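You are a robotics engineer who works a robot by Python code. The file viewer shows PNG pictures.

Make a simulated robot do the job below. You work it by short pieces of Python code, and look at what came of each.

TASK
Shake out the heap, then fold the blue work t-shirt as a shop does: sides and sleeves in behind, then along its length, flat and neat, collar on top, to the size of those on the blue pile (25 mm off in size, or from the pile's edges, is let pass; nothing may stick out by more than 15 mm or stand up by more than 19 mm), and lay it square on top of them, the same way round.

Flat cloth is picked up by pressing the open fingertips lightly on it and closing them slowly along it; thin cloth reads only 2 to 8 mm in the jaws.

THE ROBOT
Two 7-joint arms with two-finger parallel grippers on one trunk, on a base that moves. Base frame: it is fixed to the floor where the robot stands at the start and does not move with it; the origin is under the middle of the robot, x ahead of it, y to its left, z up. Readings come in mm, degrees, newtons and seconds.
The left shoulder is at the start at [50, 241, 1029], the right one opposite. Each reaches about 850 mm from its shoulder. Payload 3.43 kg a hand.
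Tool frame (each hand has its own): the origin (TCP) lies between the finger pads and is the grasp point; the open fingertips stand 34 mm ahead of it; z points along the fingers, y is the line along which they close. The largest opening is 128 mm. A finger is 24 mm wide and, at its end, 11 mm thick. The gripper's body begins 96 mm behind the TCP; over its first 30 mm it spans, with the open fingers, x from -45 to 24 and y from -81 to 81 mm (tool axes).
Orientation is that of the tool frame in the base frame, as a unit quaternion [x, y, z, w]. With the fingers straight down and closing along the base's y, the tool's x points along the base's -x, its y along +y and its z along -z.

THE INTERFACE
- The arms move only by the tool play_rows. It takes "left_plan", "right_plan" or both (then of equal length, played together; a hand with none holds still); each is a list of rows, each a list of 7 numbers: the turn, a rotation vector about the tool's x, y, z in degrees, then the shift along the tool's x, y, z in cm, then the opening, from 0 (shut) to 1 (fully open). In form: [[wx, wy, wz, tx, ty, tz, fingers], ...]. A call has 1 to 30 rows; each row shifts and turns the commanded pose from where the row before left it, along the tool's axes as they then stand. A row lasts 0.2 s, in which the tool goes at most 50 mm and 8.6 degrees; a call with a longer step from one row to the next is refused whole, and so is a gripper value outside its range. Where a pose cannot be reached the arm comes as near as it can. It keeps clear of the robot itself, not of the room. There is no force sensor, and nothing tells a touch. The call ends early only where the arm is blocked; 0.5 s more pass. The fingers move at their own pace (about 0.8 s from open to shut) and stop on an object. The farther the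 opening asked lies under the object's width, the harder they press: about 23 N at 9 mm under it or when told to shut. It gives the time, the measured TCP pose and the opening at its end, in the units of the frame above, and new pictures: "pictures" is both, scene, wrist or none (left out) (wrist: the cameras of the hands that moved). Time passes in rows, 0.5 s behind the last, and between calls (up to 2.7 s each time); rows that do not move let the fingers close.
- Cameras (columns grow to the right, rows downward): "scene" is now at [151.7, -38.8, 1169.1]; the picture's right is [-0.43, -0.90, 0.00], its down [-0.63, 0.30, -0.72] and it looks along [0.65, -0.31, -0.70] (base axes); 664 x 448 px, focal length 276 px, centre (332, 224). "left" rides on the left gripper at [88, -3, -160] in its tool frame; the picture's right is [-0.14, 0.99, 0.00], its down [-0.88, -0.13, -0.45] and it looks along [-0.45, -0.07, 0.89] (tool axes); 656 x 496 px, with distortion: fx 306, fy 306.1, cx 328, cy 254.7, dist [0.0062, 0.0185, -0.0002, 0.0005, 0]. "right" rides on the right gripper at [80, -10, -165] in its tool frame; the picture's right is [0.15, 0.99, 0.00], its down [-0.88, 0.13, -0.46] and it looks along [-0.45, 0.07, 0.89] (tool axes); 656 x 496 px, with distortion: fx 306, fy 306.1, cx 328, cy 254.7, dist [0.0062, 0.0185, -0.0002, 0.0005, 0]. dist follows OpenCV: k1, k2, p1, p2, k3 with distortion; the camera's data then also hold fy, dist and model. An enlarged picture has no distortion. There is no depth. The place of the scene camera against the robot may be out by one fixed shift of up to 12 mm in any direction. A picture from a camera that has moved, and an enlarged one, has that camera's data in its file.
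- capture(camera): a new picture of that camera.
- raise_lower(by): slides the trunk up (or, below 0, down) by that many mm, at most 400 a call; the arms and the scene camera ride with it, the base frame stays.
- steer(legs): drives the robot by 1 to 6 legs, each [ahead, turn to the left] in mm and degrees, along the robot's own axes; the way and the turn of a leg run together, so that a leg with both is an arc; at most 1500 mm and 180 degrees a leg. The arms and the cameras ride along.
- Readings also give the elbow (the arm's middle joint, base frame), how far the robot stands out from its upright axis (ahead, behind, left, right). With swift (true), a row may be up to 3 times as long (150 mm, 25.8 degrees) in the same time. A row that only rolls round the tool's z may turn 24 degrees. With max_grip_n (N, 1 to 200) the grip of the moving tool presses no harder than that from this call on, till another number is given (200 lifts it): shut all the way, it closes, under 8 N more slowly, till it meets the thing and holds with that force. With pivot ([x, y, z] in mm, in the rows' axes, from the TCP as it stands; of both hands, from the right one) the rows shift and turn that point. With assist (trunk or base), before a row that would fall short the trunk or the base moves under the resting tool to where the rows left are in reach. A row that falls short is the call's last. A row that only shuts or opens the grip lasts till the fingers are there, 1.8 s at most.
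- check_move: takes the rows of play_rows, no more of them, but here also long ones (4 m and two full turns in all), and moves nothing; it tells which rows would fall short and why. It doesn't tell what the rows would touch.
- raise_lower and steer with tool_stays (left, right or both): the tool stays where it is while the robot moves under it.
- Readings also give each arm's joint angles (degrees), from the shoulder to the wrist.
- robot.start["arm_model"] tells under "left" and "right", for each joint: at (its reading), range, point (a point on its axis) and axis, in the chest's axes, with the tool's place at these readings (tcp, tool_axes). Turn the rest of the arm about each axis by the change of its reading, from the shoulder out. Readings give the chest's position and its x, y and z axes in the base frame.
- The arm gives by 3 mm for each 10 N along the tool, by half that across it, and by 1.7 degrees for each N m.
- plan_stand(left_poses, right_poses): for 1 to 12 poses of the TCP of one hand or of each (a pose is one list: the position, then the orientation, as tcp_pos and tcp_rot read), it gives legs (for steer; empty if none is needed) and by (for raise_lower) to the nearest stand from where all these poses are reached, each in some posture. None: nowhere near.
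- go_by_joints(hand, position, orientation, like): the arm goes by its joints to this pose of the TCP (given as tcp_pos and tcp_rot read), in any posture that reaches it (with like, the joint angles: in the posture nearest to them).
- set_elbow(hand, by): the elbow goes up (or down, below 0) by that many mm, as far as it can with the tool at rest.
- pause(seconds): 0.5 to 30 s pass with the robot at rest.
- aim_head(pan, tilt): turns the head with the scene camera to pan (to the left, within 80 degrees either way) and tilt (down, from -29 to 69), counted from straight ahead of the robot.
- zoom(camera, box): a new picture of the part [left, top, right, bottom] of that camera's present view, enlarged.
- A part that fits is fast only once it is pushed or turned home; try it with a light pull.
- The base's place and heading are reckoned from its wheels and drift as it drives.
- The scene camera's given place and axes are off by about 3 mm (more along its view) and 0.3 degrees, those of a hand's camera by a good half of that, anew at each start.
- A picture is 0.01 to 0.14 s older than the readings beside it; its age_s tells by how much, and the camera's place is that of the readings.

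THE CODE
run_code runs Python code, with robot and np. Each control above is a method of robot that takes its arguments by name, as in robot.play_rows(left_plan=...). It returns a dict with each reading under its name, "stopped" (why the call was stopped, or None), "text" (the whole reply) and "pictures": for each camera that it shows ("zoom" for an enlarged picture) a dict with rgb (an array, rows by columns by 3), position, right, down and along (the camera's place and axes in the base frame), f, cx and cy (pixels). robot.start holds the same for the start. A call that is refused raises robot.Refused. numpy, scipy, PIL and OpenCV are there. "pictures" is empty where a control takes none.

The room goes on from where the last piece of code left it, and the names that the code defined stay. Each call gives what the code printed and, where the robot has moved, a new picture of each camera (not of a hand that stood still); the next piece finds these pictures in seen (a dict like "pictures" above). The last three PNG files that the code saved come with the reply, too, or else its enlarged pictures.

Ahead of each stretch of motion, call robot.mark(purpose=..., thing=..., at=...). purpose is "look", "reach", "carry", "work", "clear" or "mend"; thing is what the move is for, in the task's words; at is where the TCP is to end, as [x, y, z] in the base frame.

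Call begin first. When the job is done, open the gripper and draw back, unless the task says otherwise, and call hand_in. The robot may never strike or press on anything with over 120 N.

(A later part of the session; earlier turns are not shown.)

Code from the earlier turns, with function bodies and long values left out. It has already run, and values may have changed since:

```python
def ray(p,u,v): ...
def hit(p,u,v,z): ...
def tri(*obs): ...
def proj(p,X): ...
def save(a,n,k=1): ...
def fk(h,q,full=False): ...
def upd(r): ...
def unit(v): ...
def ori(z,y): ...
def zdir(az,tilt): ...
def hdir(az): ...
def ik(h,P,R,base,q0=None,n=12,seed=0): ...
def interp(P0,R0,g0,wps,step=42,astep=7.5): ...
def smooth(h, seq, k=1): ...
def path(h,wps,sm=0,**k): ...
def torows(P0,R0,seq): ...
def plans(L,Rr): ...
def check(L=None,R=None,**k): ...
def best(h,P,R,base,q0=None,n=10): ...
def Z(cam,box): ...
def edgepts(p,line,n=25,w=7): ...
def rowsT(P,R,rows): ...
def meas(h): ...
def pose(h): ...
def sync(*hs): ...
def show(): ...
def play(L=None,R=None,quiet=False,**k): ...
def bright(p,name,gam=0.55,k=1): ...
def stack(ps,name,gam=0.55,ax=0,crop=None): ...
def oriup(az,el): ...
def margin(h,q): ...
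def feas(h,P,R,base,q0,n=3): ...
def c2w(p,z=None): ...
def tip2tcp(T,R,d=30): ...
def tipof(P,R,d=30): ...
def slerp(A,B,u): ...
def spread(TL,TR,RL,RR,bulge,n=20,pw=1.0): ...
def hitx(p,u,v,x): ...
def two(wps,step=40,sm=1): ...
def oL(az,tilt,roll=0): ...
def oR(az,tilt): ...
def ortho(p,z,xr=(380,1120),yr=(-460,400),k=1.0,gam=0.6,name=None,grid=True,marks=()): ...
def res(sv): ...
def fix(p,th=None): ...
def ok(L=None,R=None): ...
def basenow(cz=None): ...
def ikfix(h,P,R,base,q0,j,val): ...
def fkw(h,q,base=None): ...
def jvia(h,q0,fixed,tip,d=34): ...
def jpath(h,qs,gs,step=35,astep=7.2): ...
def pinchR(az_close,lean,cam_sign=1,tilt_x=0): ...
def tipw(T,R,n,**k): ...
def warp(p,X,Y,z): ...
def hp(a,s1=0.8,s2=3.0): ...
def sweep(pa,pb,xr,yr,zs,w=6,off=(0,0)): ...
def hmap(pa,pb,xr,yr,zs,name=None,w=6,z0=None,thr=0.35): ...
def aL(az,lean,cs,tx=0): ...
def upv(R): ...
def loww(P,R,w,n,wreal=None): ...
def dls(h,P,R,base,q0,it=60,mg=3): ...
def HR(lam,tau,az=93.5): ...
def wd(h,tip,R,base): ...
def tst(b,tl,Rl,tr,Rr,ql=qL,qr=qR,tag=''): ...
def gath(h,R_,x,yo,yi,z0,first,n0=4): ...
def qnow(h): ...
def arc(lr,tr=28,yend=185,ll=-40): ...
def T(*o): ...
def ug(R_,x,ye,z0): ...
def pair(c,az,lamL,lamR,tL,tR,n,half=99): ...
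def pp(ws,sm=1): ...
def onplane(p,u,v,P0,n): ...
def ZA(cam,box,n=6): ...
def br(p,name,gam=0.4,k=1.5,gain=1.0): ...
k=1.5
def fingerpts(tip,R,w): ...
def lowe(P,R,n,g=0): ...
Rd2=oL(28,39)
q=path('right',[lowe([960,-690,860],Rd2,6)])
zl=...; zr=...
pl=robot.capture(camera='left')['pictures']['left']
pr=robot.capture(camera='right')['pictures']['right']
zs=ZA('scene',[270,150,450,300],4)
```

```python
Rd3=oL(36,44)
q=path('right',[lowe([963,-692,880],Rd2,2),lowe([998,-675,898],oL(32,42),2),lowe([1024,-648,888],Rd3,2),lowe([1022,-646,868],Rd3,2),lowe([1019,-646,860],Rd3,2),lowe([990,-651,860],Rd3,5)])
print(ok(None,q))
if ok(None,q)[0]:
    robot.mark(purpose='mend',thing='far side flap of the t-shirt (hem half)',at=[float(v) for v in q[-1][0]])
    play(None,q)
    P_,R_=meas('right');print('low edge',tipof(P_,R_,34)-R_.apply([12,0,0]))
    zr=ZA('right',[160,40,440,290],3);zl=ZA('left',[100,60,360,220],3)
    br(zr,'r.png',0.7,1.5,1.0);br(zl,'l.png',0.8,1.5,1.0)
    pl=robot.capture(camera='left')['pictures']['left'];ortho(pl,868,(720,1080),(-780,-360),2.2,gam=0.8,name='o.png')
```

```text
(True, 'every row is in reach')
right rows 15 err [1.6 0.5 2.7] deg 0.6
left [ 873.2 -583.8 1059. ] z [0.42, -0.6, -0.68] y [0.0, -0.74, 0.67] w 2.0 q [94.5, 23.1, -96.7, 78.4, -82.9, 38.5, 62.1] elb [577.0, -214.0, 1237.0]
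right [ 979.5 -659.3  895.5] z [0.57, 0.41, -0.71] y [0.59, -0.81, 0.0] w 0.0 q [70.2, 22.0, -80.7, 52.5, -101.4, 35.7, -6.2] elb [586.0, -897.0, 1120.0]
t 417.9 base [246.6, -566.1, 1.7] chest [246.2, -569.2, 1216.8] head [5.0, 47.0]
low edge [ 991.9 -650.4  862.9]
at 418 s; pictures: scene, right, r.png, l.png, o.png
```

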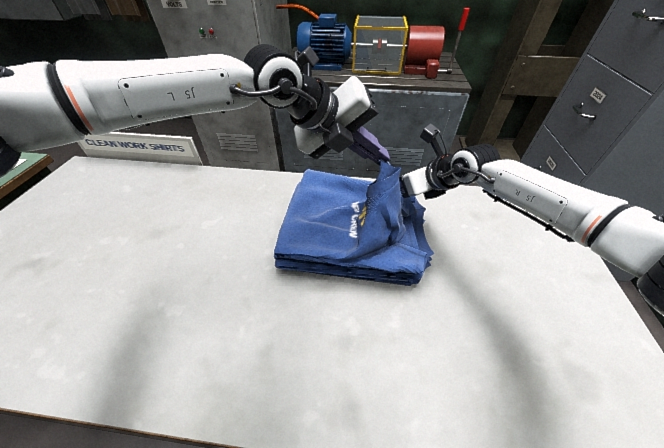

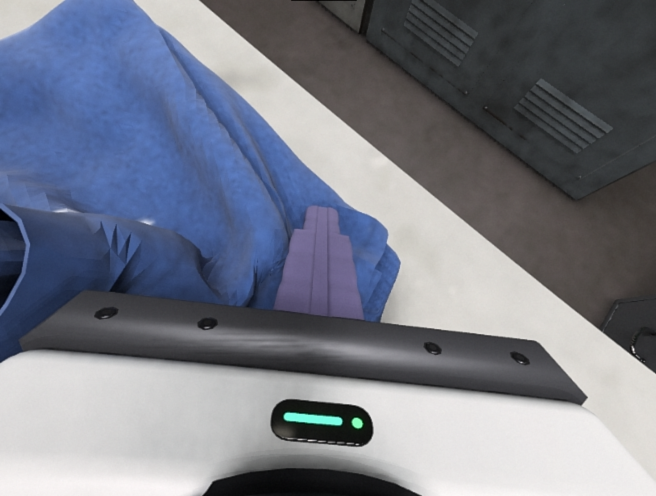

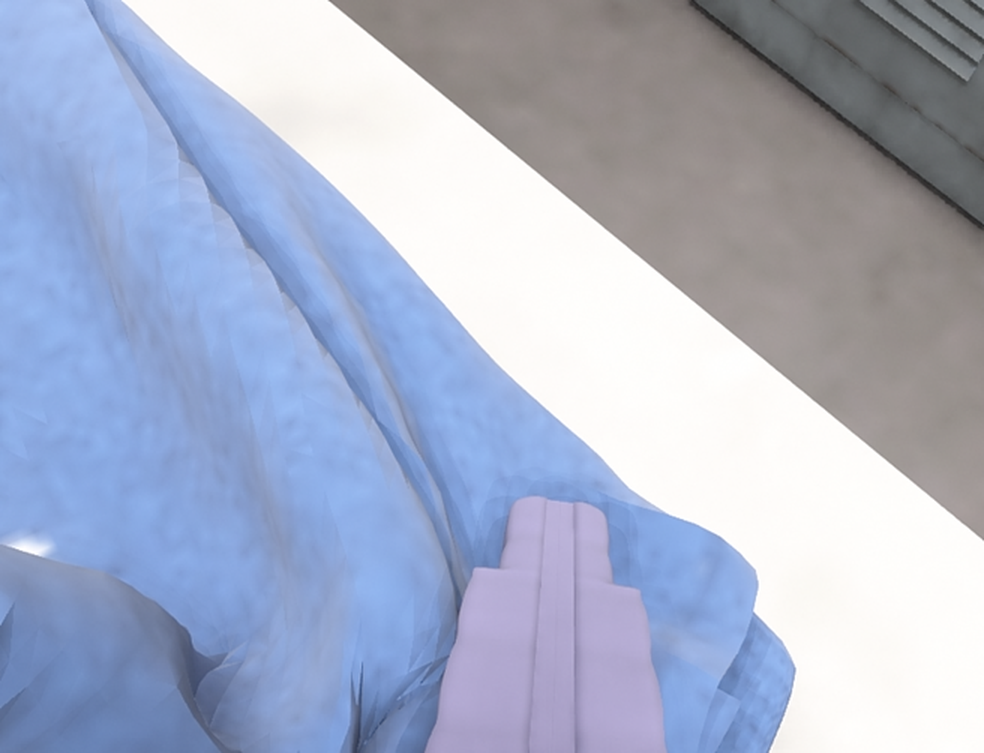

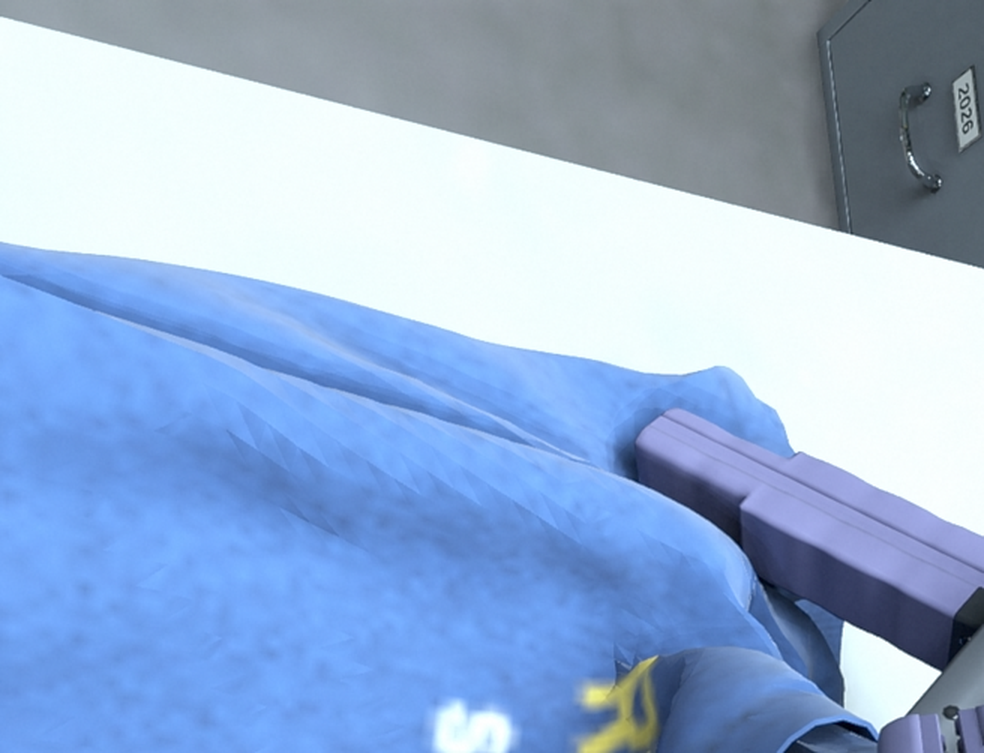

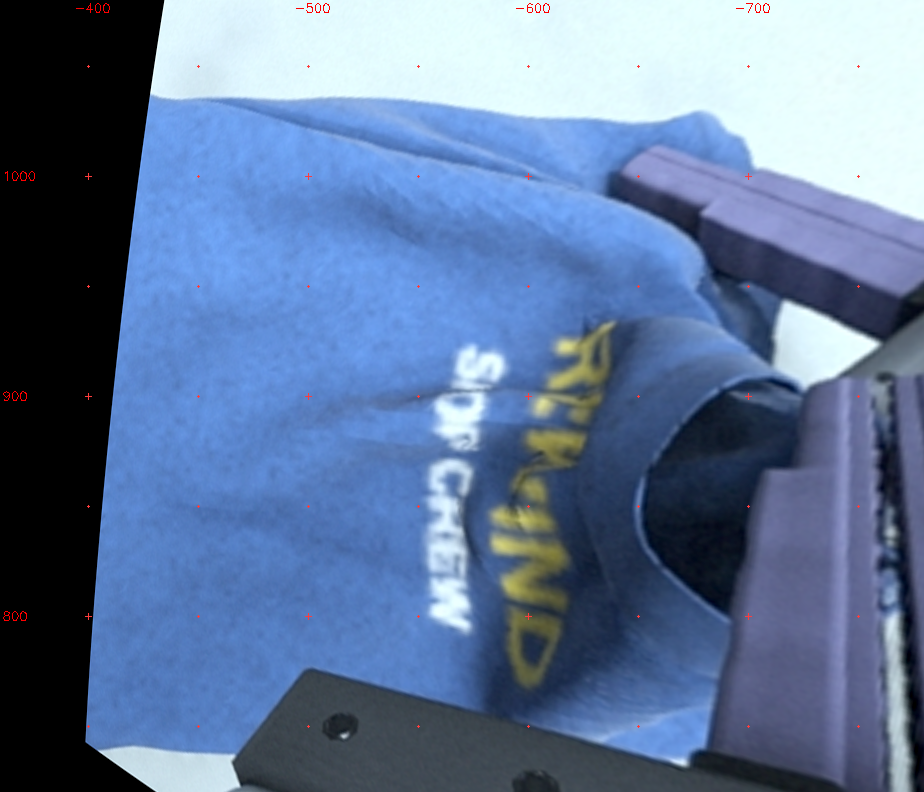

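```python
Rn=oL(65,32)
q=path('right',[lowe([998,-653,882],Rd3,2),lowe([990,-705,905],Rd3,2),lowe([890,-745,915],oL(50,38),4),lowe([775,-712,898],Rn,4)],sm=0)
print(ok(None,q))
if ok(None,q)[0]:
    robot.mark(purpose='mend',thing='near side flap of the t-shirt (hem half)',at=[float(v) for v in q[-1][0]])
    play(None,q)
    pr=robot.capture(camera='right')['pictures']['right'];bright(pr,'r.png',0.7,2)
    pl=robot.capture(camera='left')['pictures']['left'];ortho(pl,868,(720,1080),(-780,-360),2.2,gam=0.8,name='l.png')
    ortho(pr,868,(700,1060),(-780,-360),2.2,gam=0.7,name='o.png')
```

```text
(True, 'every row is in reach')
right rows 12 err [-0.5 -0.6 -0.2] deg 0.2
left [ 873.4 -584.1 1058.9] z [0.42, -0.6, -0.68] y [0.0, -0.74, 0.67] w 2.0 q [94.5, 23.1, -96.7, 78.4, -82.9, 38.5, 62.1] elb [577.0, -214.0, 1237.0]
right [ 771.2 -719.7  933. ] z [0.23, 0.48, -0.85] y [0.91, -0.42, 0.0] w 0.0 q [71.4, 53.8, -80.6, 100.1, -91.0, 55.9, -20.9] elb [502.0, -1041.0, 1156.0]
t 420.9 base [246.6, -566.1, 1.7] chest [246.5, -569.4, 1216.7] head [5.0, 47.0]
at 421 s; pictures: scene, right, r.png, l.png, o.png
```

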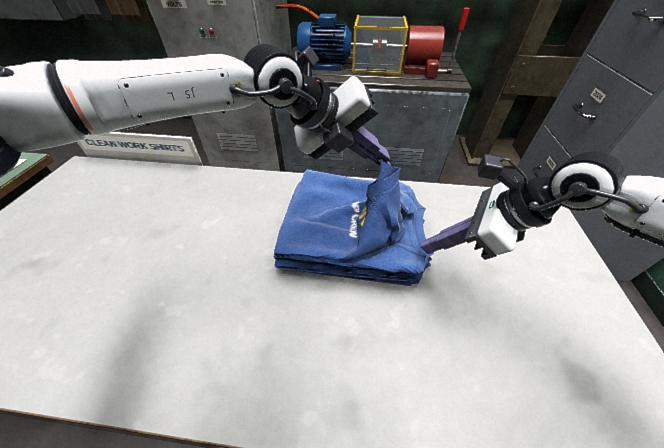

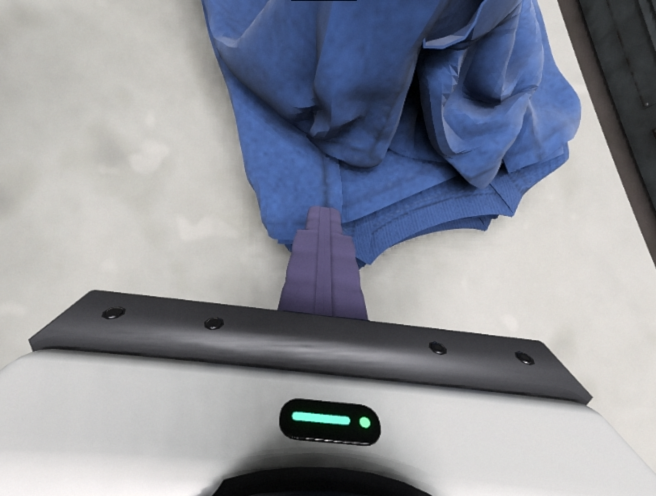

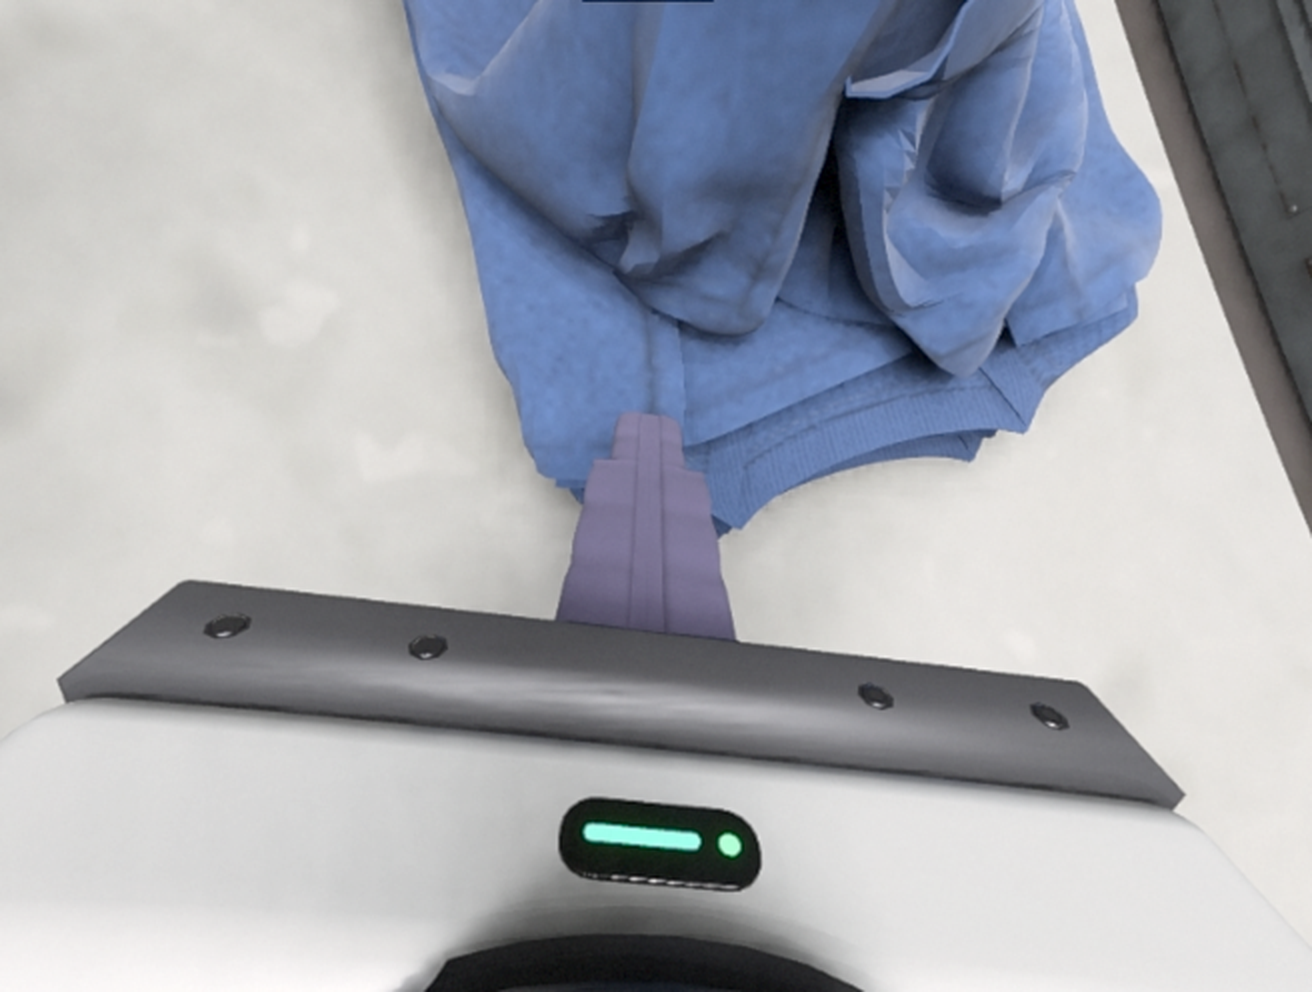

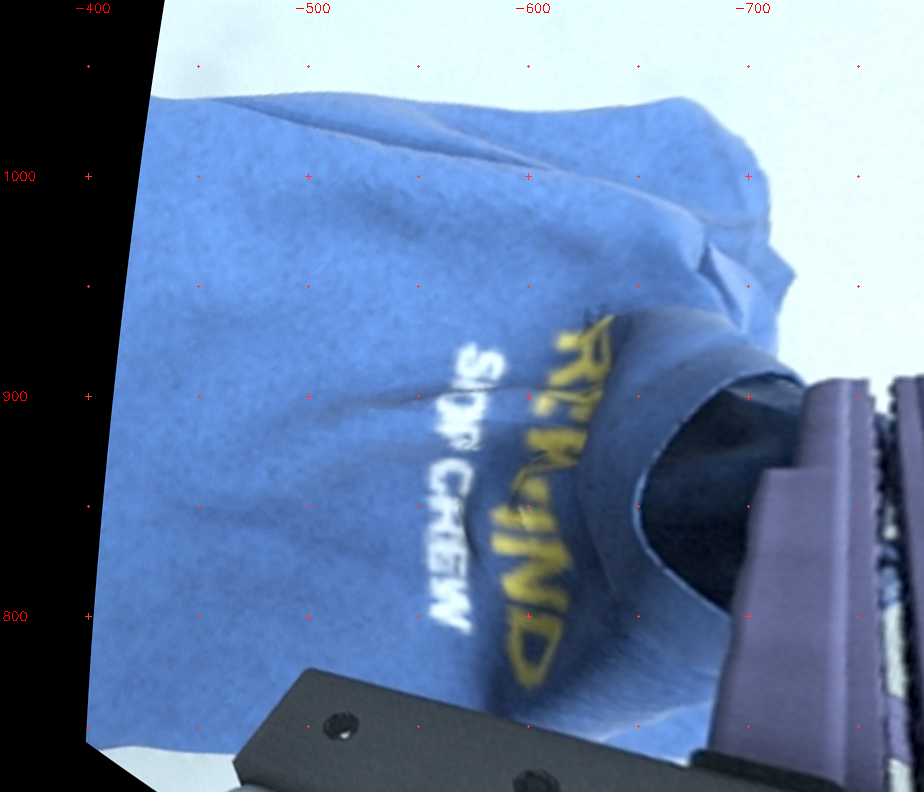

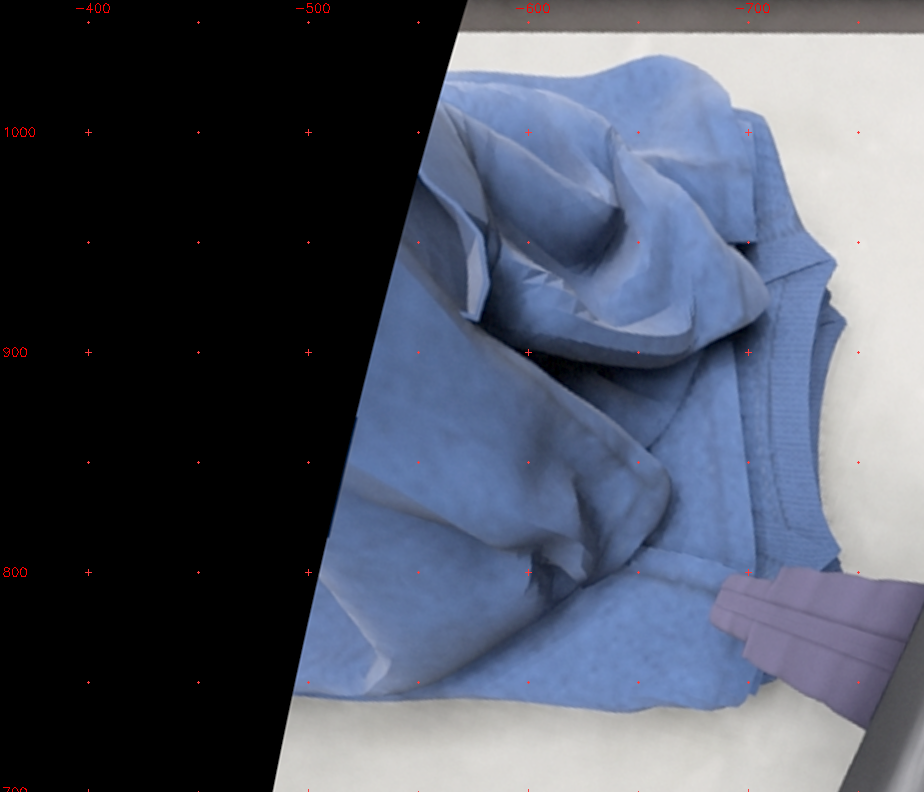

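```python
q=path('right',[lowe([778,-672,880],Rn,2),lowe([779,-668,860.5],Rn,3),lowe([810,-674,860.5],Rn,5)])
print(ok(None,q))
if ok(None,q)[0]:
    robot.mark(purpose='mend',thing='near side flap of the t-shirt (hem half)',at=[float(v) for v in q[-1][0]])
    play(None,q)
    P_,R_=meas('right');print('low edge',tipof(P_,R_,34)-R_.apply([12,0,0]))
    pr=robot.capture(camera='right')['pictures']['right'];bright(pr,'r.png',0.7,2)
    ortho(pr,868,(700,1060),(-780,-360),2.2,gam=0.7,name='o.png')
    zs=ZA('scene',[320,200,450,300],4);br(zs,'s.png',0.7,1.5,1.0)
```

```text
(True, 'every row is in reach')
right rows 10 err [-1.4  0.8  1.9] deg 0.3
left [ 872.9 -583.9 1059.4] z [0.43, -0.6, -0.68] y [0.0, -0.75, 0.67] w 2.0 q [94.5, 23.1, -96.7, 78.4, -82.9, 38.5, 62.1] elb [577.0, -214.0, 1237.0]
right [ 805.3 -680.3  897.6] z [0.23, 0.48, -0.85] y [0.91, -0.42, 0.0] w 0.0 q [70.2, 43.3, -83.0, 88.6, -92.3, 52.6, -22.6] elb [536.0, -999.0, 1138.0]
t 423.3 base [246.5, -566.1, 1.7] chest [245.8, -569.3, 1217.0] head [5.0, 47.0]
low edge [ 808.7 -673.   862.4]
at 424 s; pictures: scene, right, r.png, o.png, s.png
```

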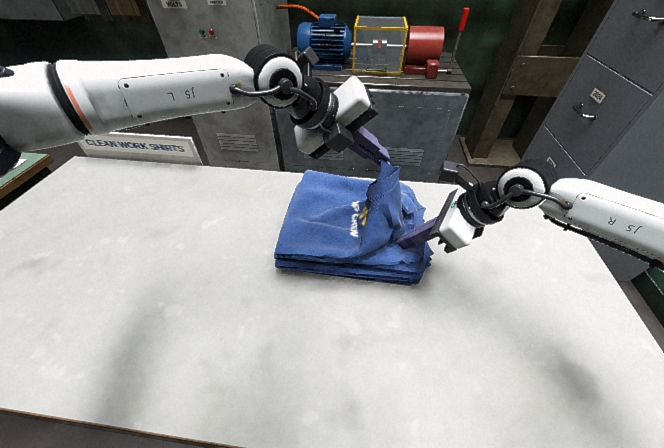

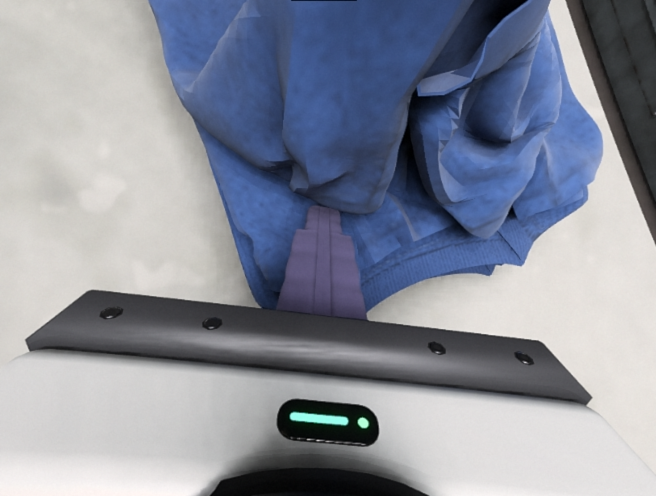

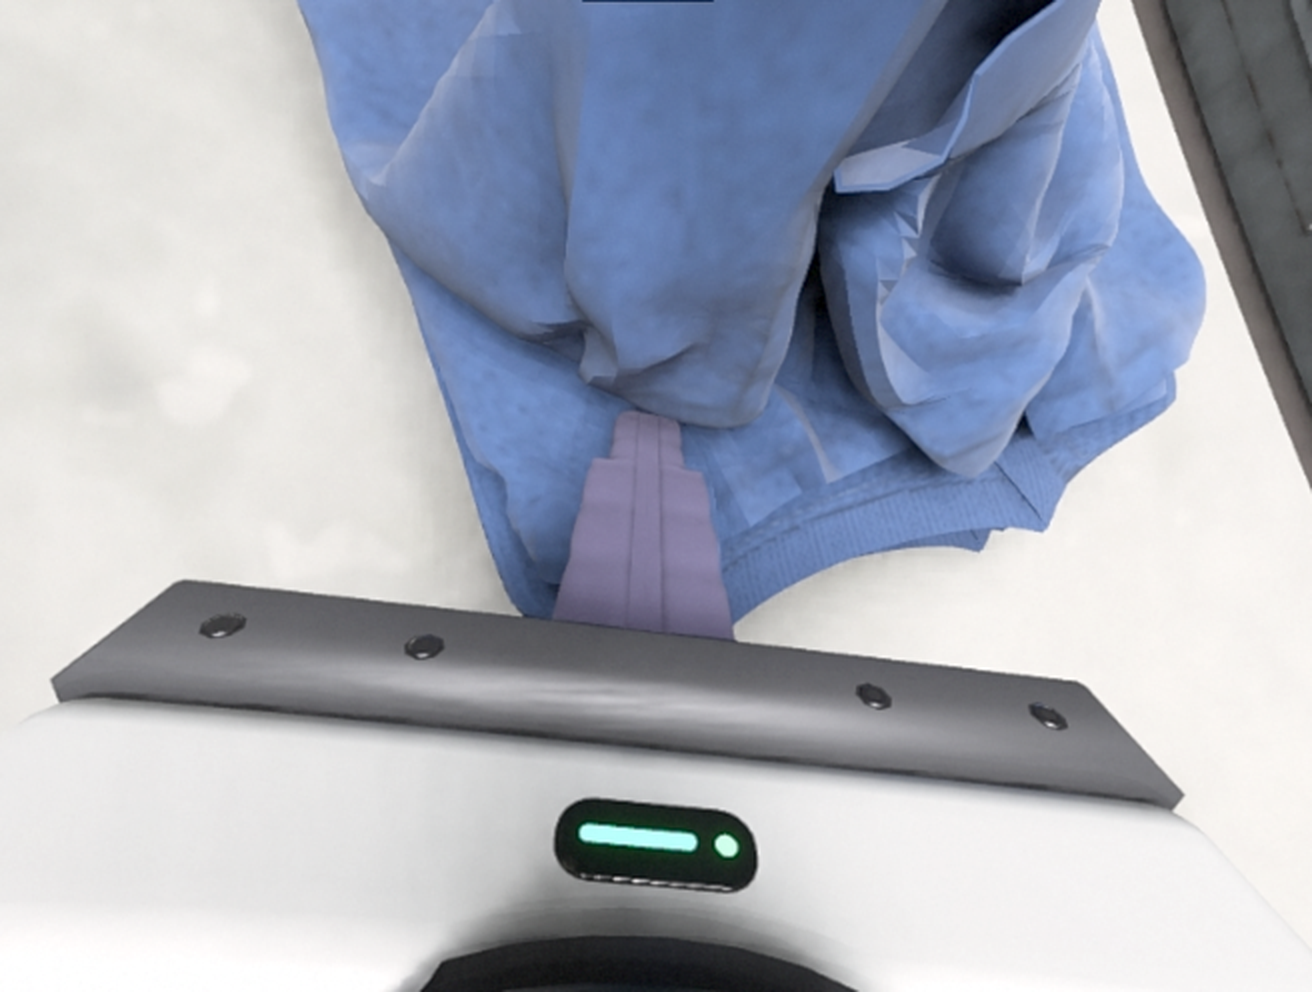

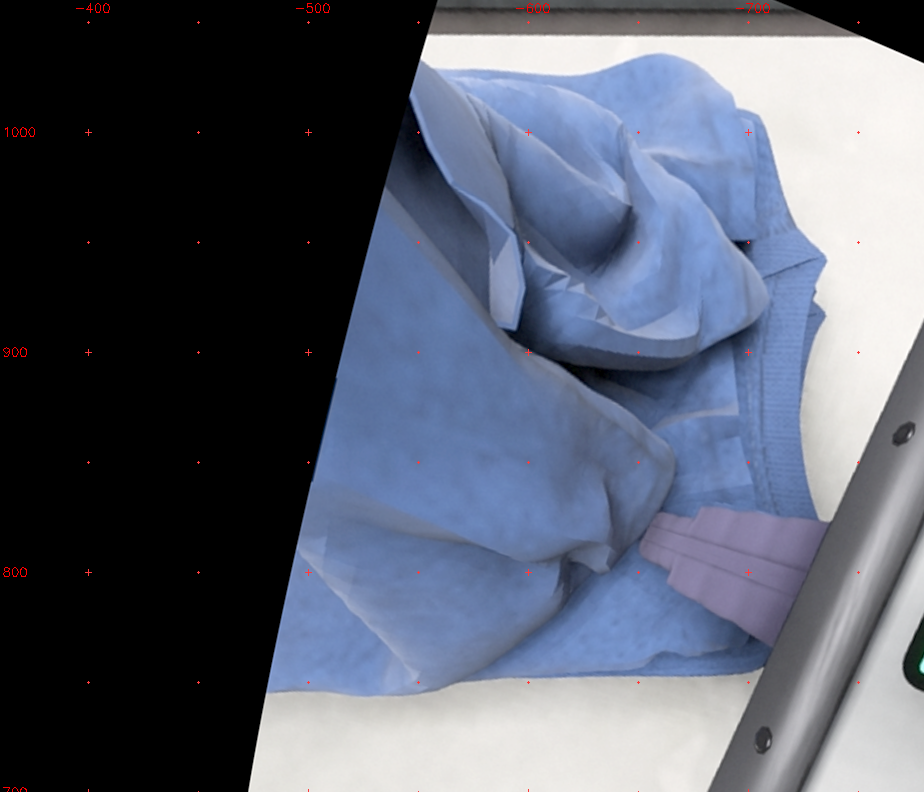

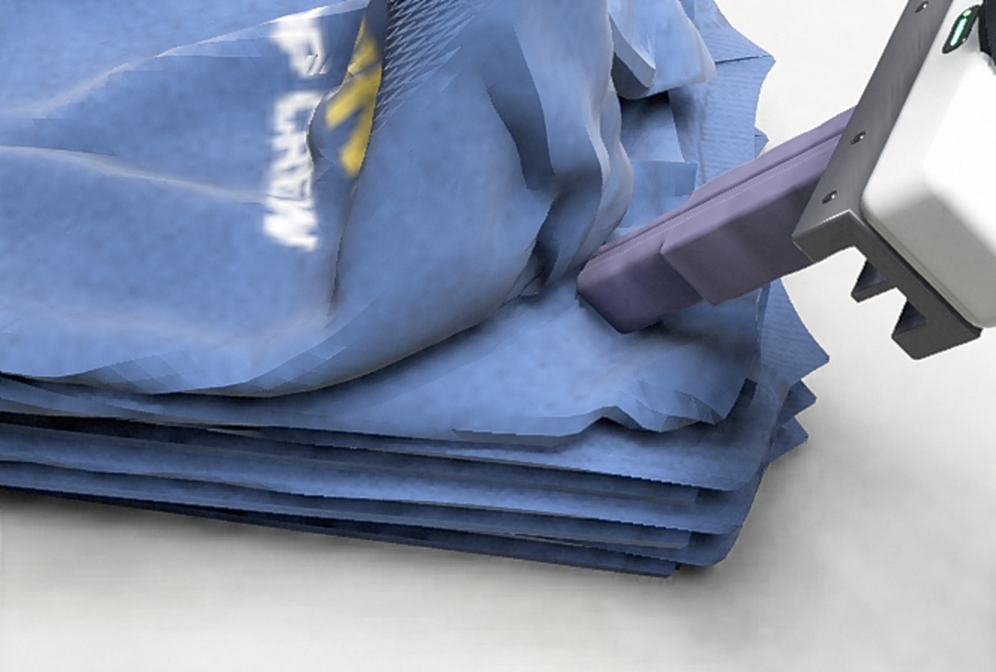

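```python
Rs=oL(35,42)
qR=path('right',[lowe([801,-675,861],Rn,2),lowe([801,-680,880],Rn,2),lowe([850,-770,915],oL(55,35),3),tipw([995,-825,930],Rs,5)])
print(ok(None,qR))
RL=HR(-22,30,90)
qL=path('left',[tipw([887,-655,1000],HR(-36,27,90),4),tipw([885,-695,950],HR(-29,29,90),4),tipw([884,-716,900],RL,4)])
print(ok(qL,None))
robot.mark(purpose='clear',thing='near side flap of the t-shirt',at=[float(v) for v in qR[-1][0]])
play(None,qR,quiet=True)
print(ok(qL,None))
robot.mark(purpose='mend',thing='collar of the t-shirt',at=[float(v) for v in qL[-1][0]])
play(qL,None)
pr=robot.capture(camera='right')['pictures']['right'];pl=robot.capture(camera='left')['pictures']['left']
bright(pr,'r.png',0.7,2);bright(pl,'l.png',0.8,2)
zs=ZA('scene',[270,150,460,300],4);br(zs,'s.png',0.7,1.5,1.0)
```

```text
(True, 'every row is in reach')
(True, 'every row is in reach')
(True, 'every row is in reach')
left rows 12 err [ 0.2  0.6 -0.2] deg 0.1
left [ 867.2 -704.4  927.1] z [0.5, -0.32, -0.8] y [-0.0, -0.93, 0.37] w 2.0 q [88.9, -9.5, -110.9, 55.0, -103.4, 42.1, 80.9] elb [593.0, -386.0, 1203.0]
right [ 975.3 -838.4  955.6] z [0.55, 0.38, -0.74] y [0.57, -0.82, 0.0] w 0.0 q [74.3, 40.3, -75.5, 54.4, -84.0, 47.4, -27.6] elb [551.0, -987.0, 1153.0]
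t 429.2 base [246.5, -566.1, 1.7] chest [246.3, -569.2, 1216.0] head [5.0, 47.0]
at 429 s; pictures: scene, right, left, r.png, l.png, s.png
```

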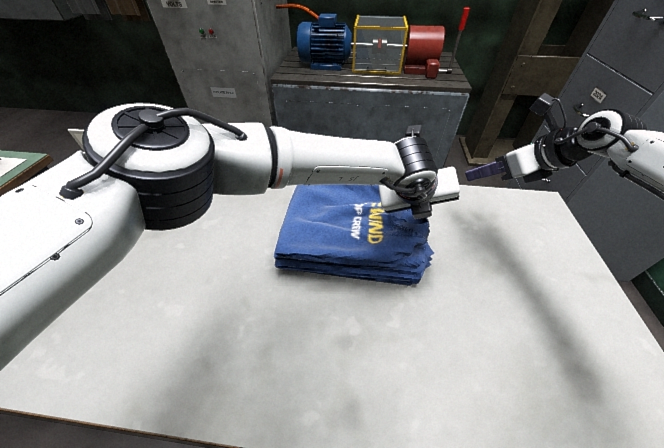

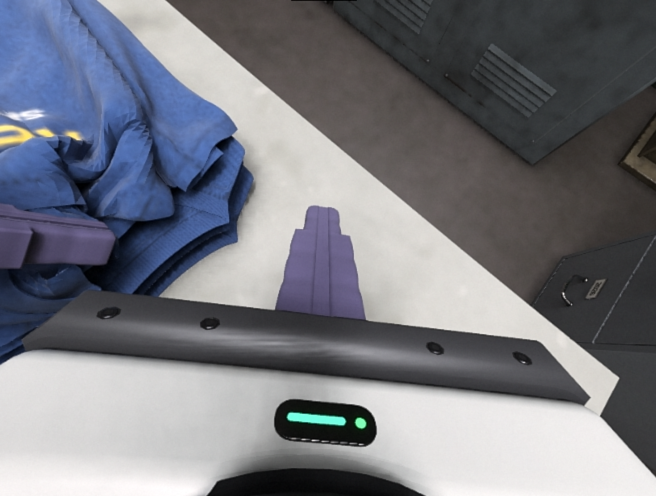

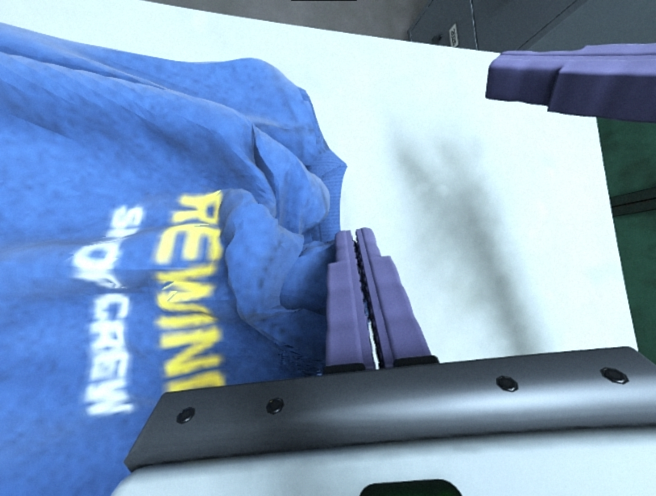

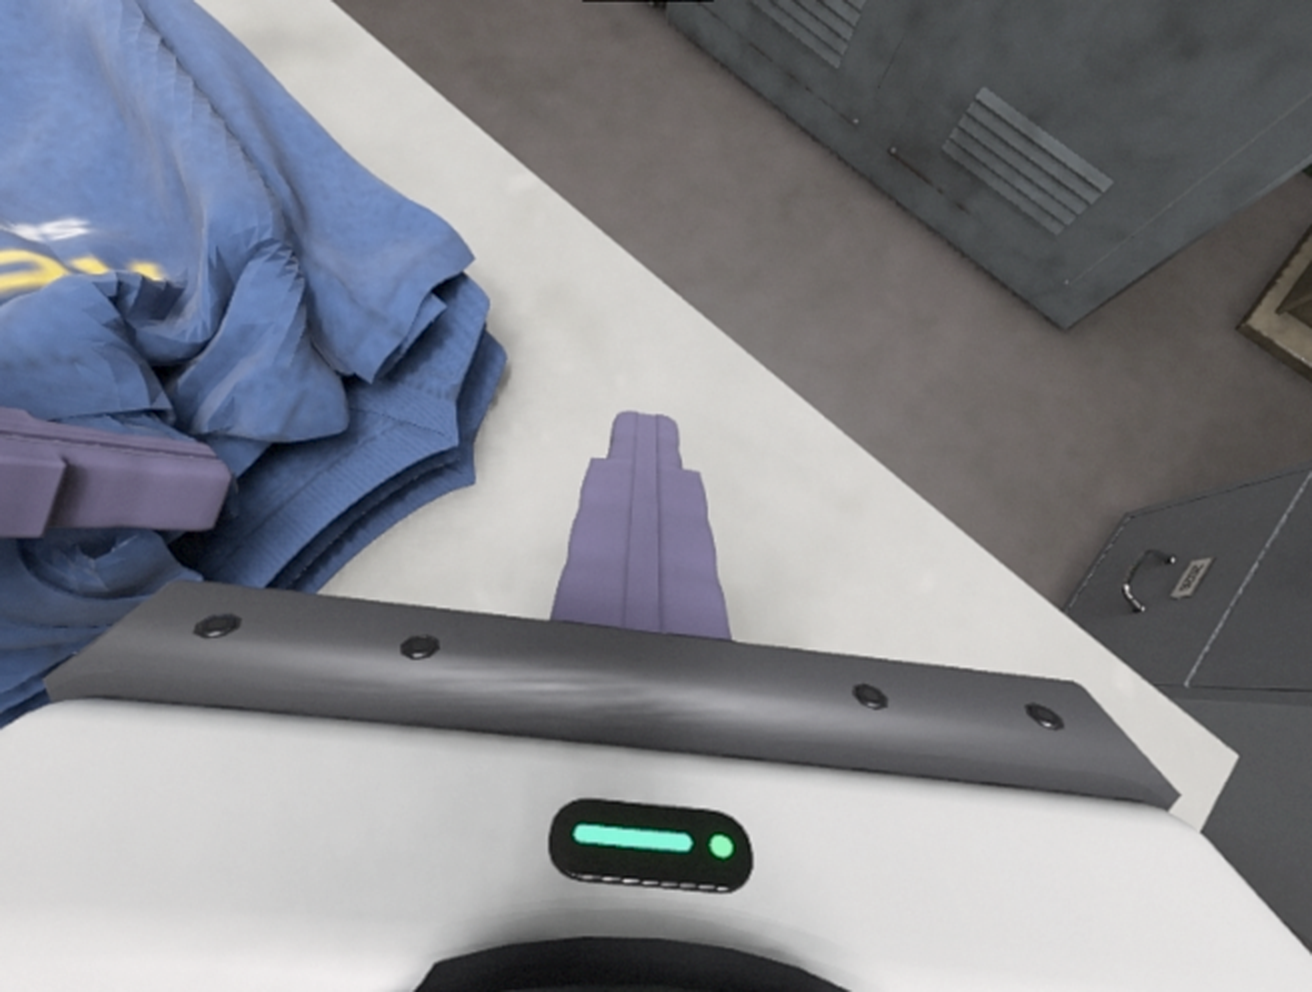

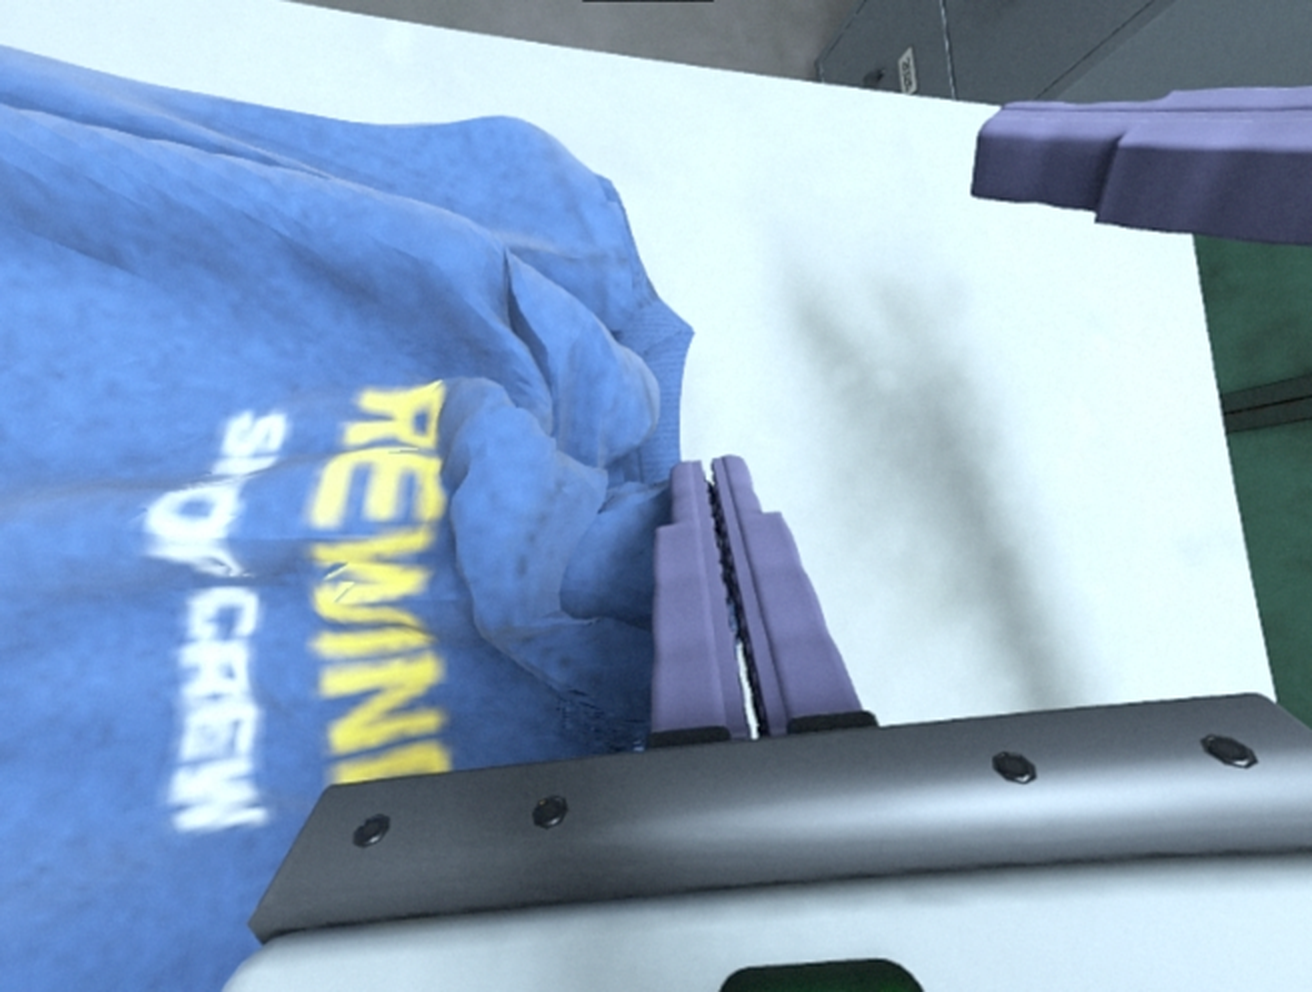

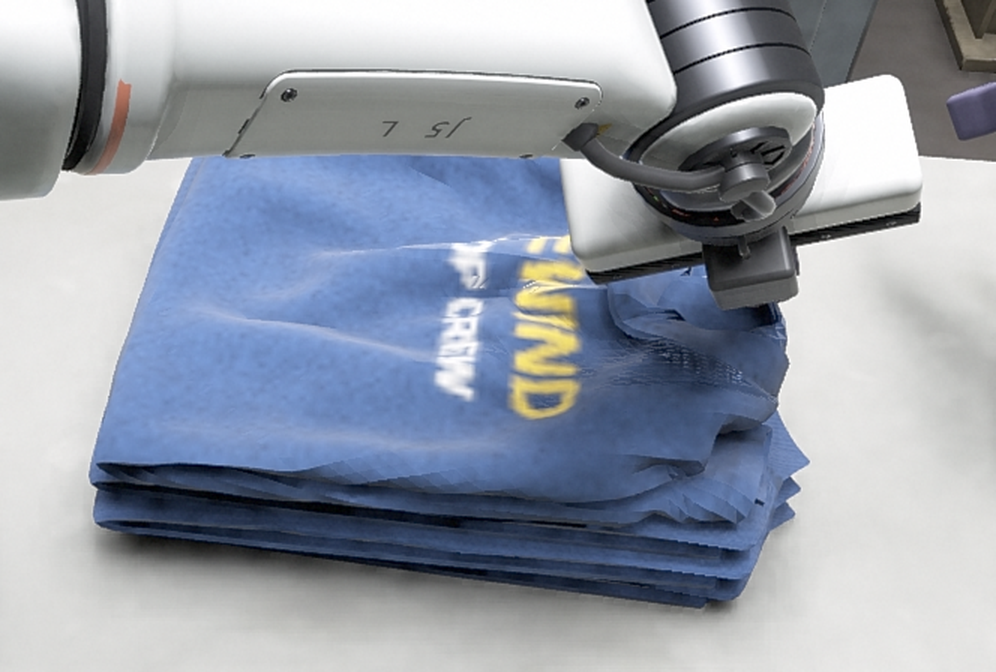

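```python
zr=ZA('right',[0,90,230,300],5);zl=ZA('left',[190,90,370,340],5)
br(zr,'r.png',0.65,2,1.15);br(zl,'l.png',0.85,2,1.0)
print(zr['position'],zl['position'])
H,X,Y=hmap(zr,zl,(820,1060),(-770,-560),list(range(850,935,2)),name='h.png',z0=(856,926))
```

```text
[ 927.1 -863.7 1129.5] [ 867.  -630.7 1096.6]
offset 0.0 score 0.53 valid 0.42
at 429 s; pictures: r.png, l.png, h.png
```

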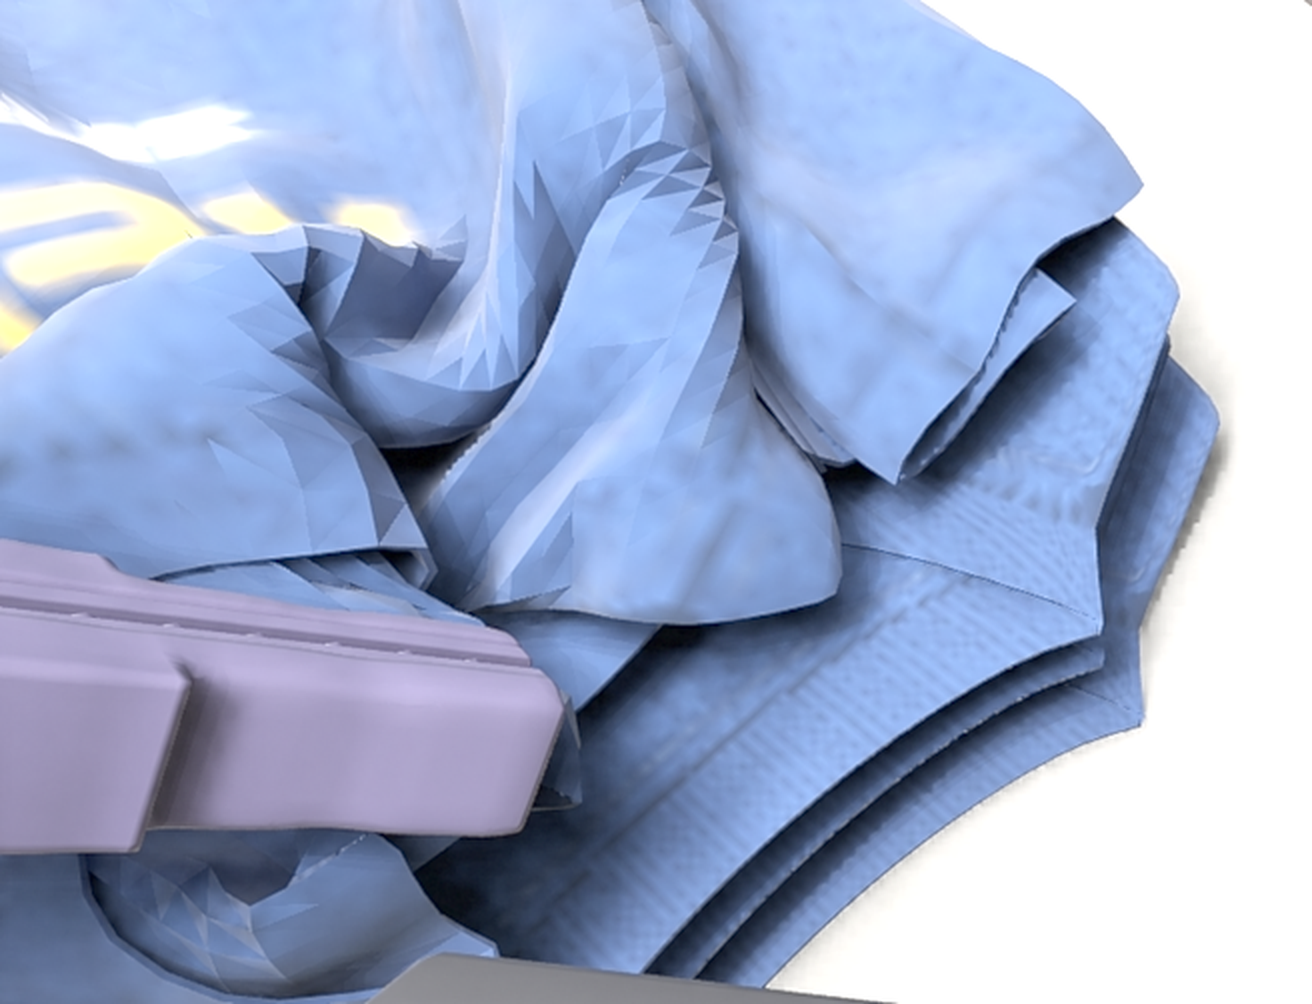

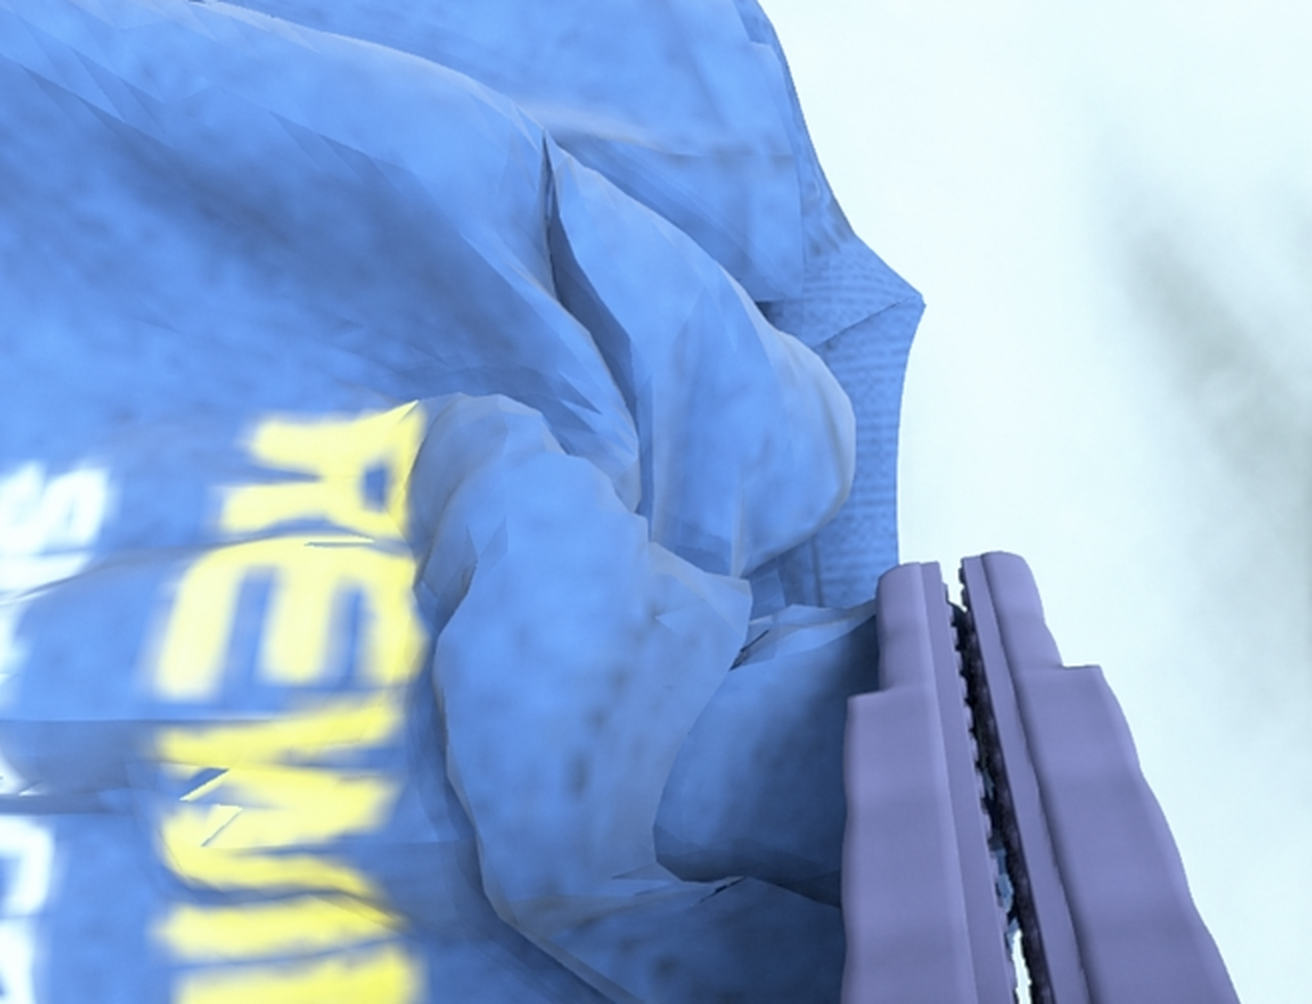

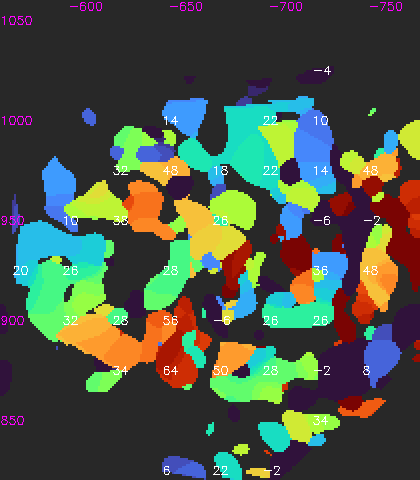

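```python
RL2=HR(-24,22,90)
qL=path('left',[tipw([885,-721,884],RL,2),tipw([885,-721,884],RL,2,g=34/128),tipw([880,-718,935],RL,3),tipw([800,-685,955],RL2,3)])
print(ok(qL,None))
robot.mark(purpose='mend',thing='collar and near shoulder of the t-shirt',at=[float(v) for v in qL[-1][0]])
play(qL,None)
pr=robot.capture(camera='right')['pictures']['right'];pl=robot.capture(camera='left')['pictures']['left']
bright(pr,'r.png',0.7,2);bright(pl,'l.png',0.8,2)
ortho(pl,880,(720,1080),(-780,-360),2.2,gam=0.8,name='o.png')
```

```text
(True, 'every row is in reach')
left rows 10 err [-0.2 -0.   0.1] deg 0.2
left [ 787.1 -672.2  983.9] z [0.38, -0.38, -0.85] y [0.0, -0.91, 0.41] w 34.0 q [98.9, 4.7, -107.5, 82.8, -98.8, 47.5, 88.2] elb [596.0, -310.0, 1259.0]
right [ 975.2 -838.7  955.2] z [0.55, 0.38, -0.74] y [0.57, -0.82, -0.0] w 0.0 q [74.2, 40.3, -75.5, 54.4, -84.0, 47.4, -27.7] elb [551.0, -987.0, 1153.0]
t 432.3 base [246.5, -566.1, 1.7] chest [246.4, -569.5, 1216.4] head [5.0, 47.0]
at 432 s; pictures: scene, left, r.png, l.png, o.png
```

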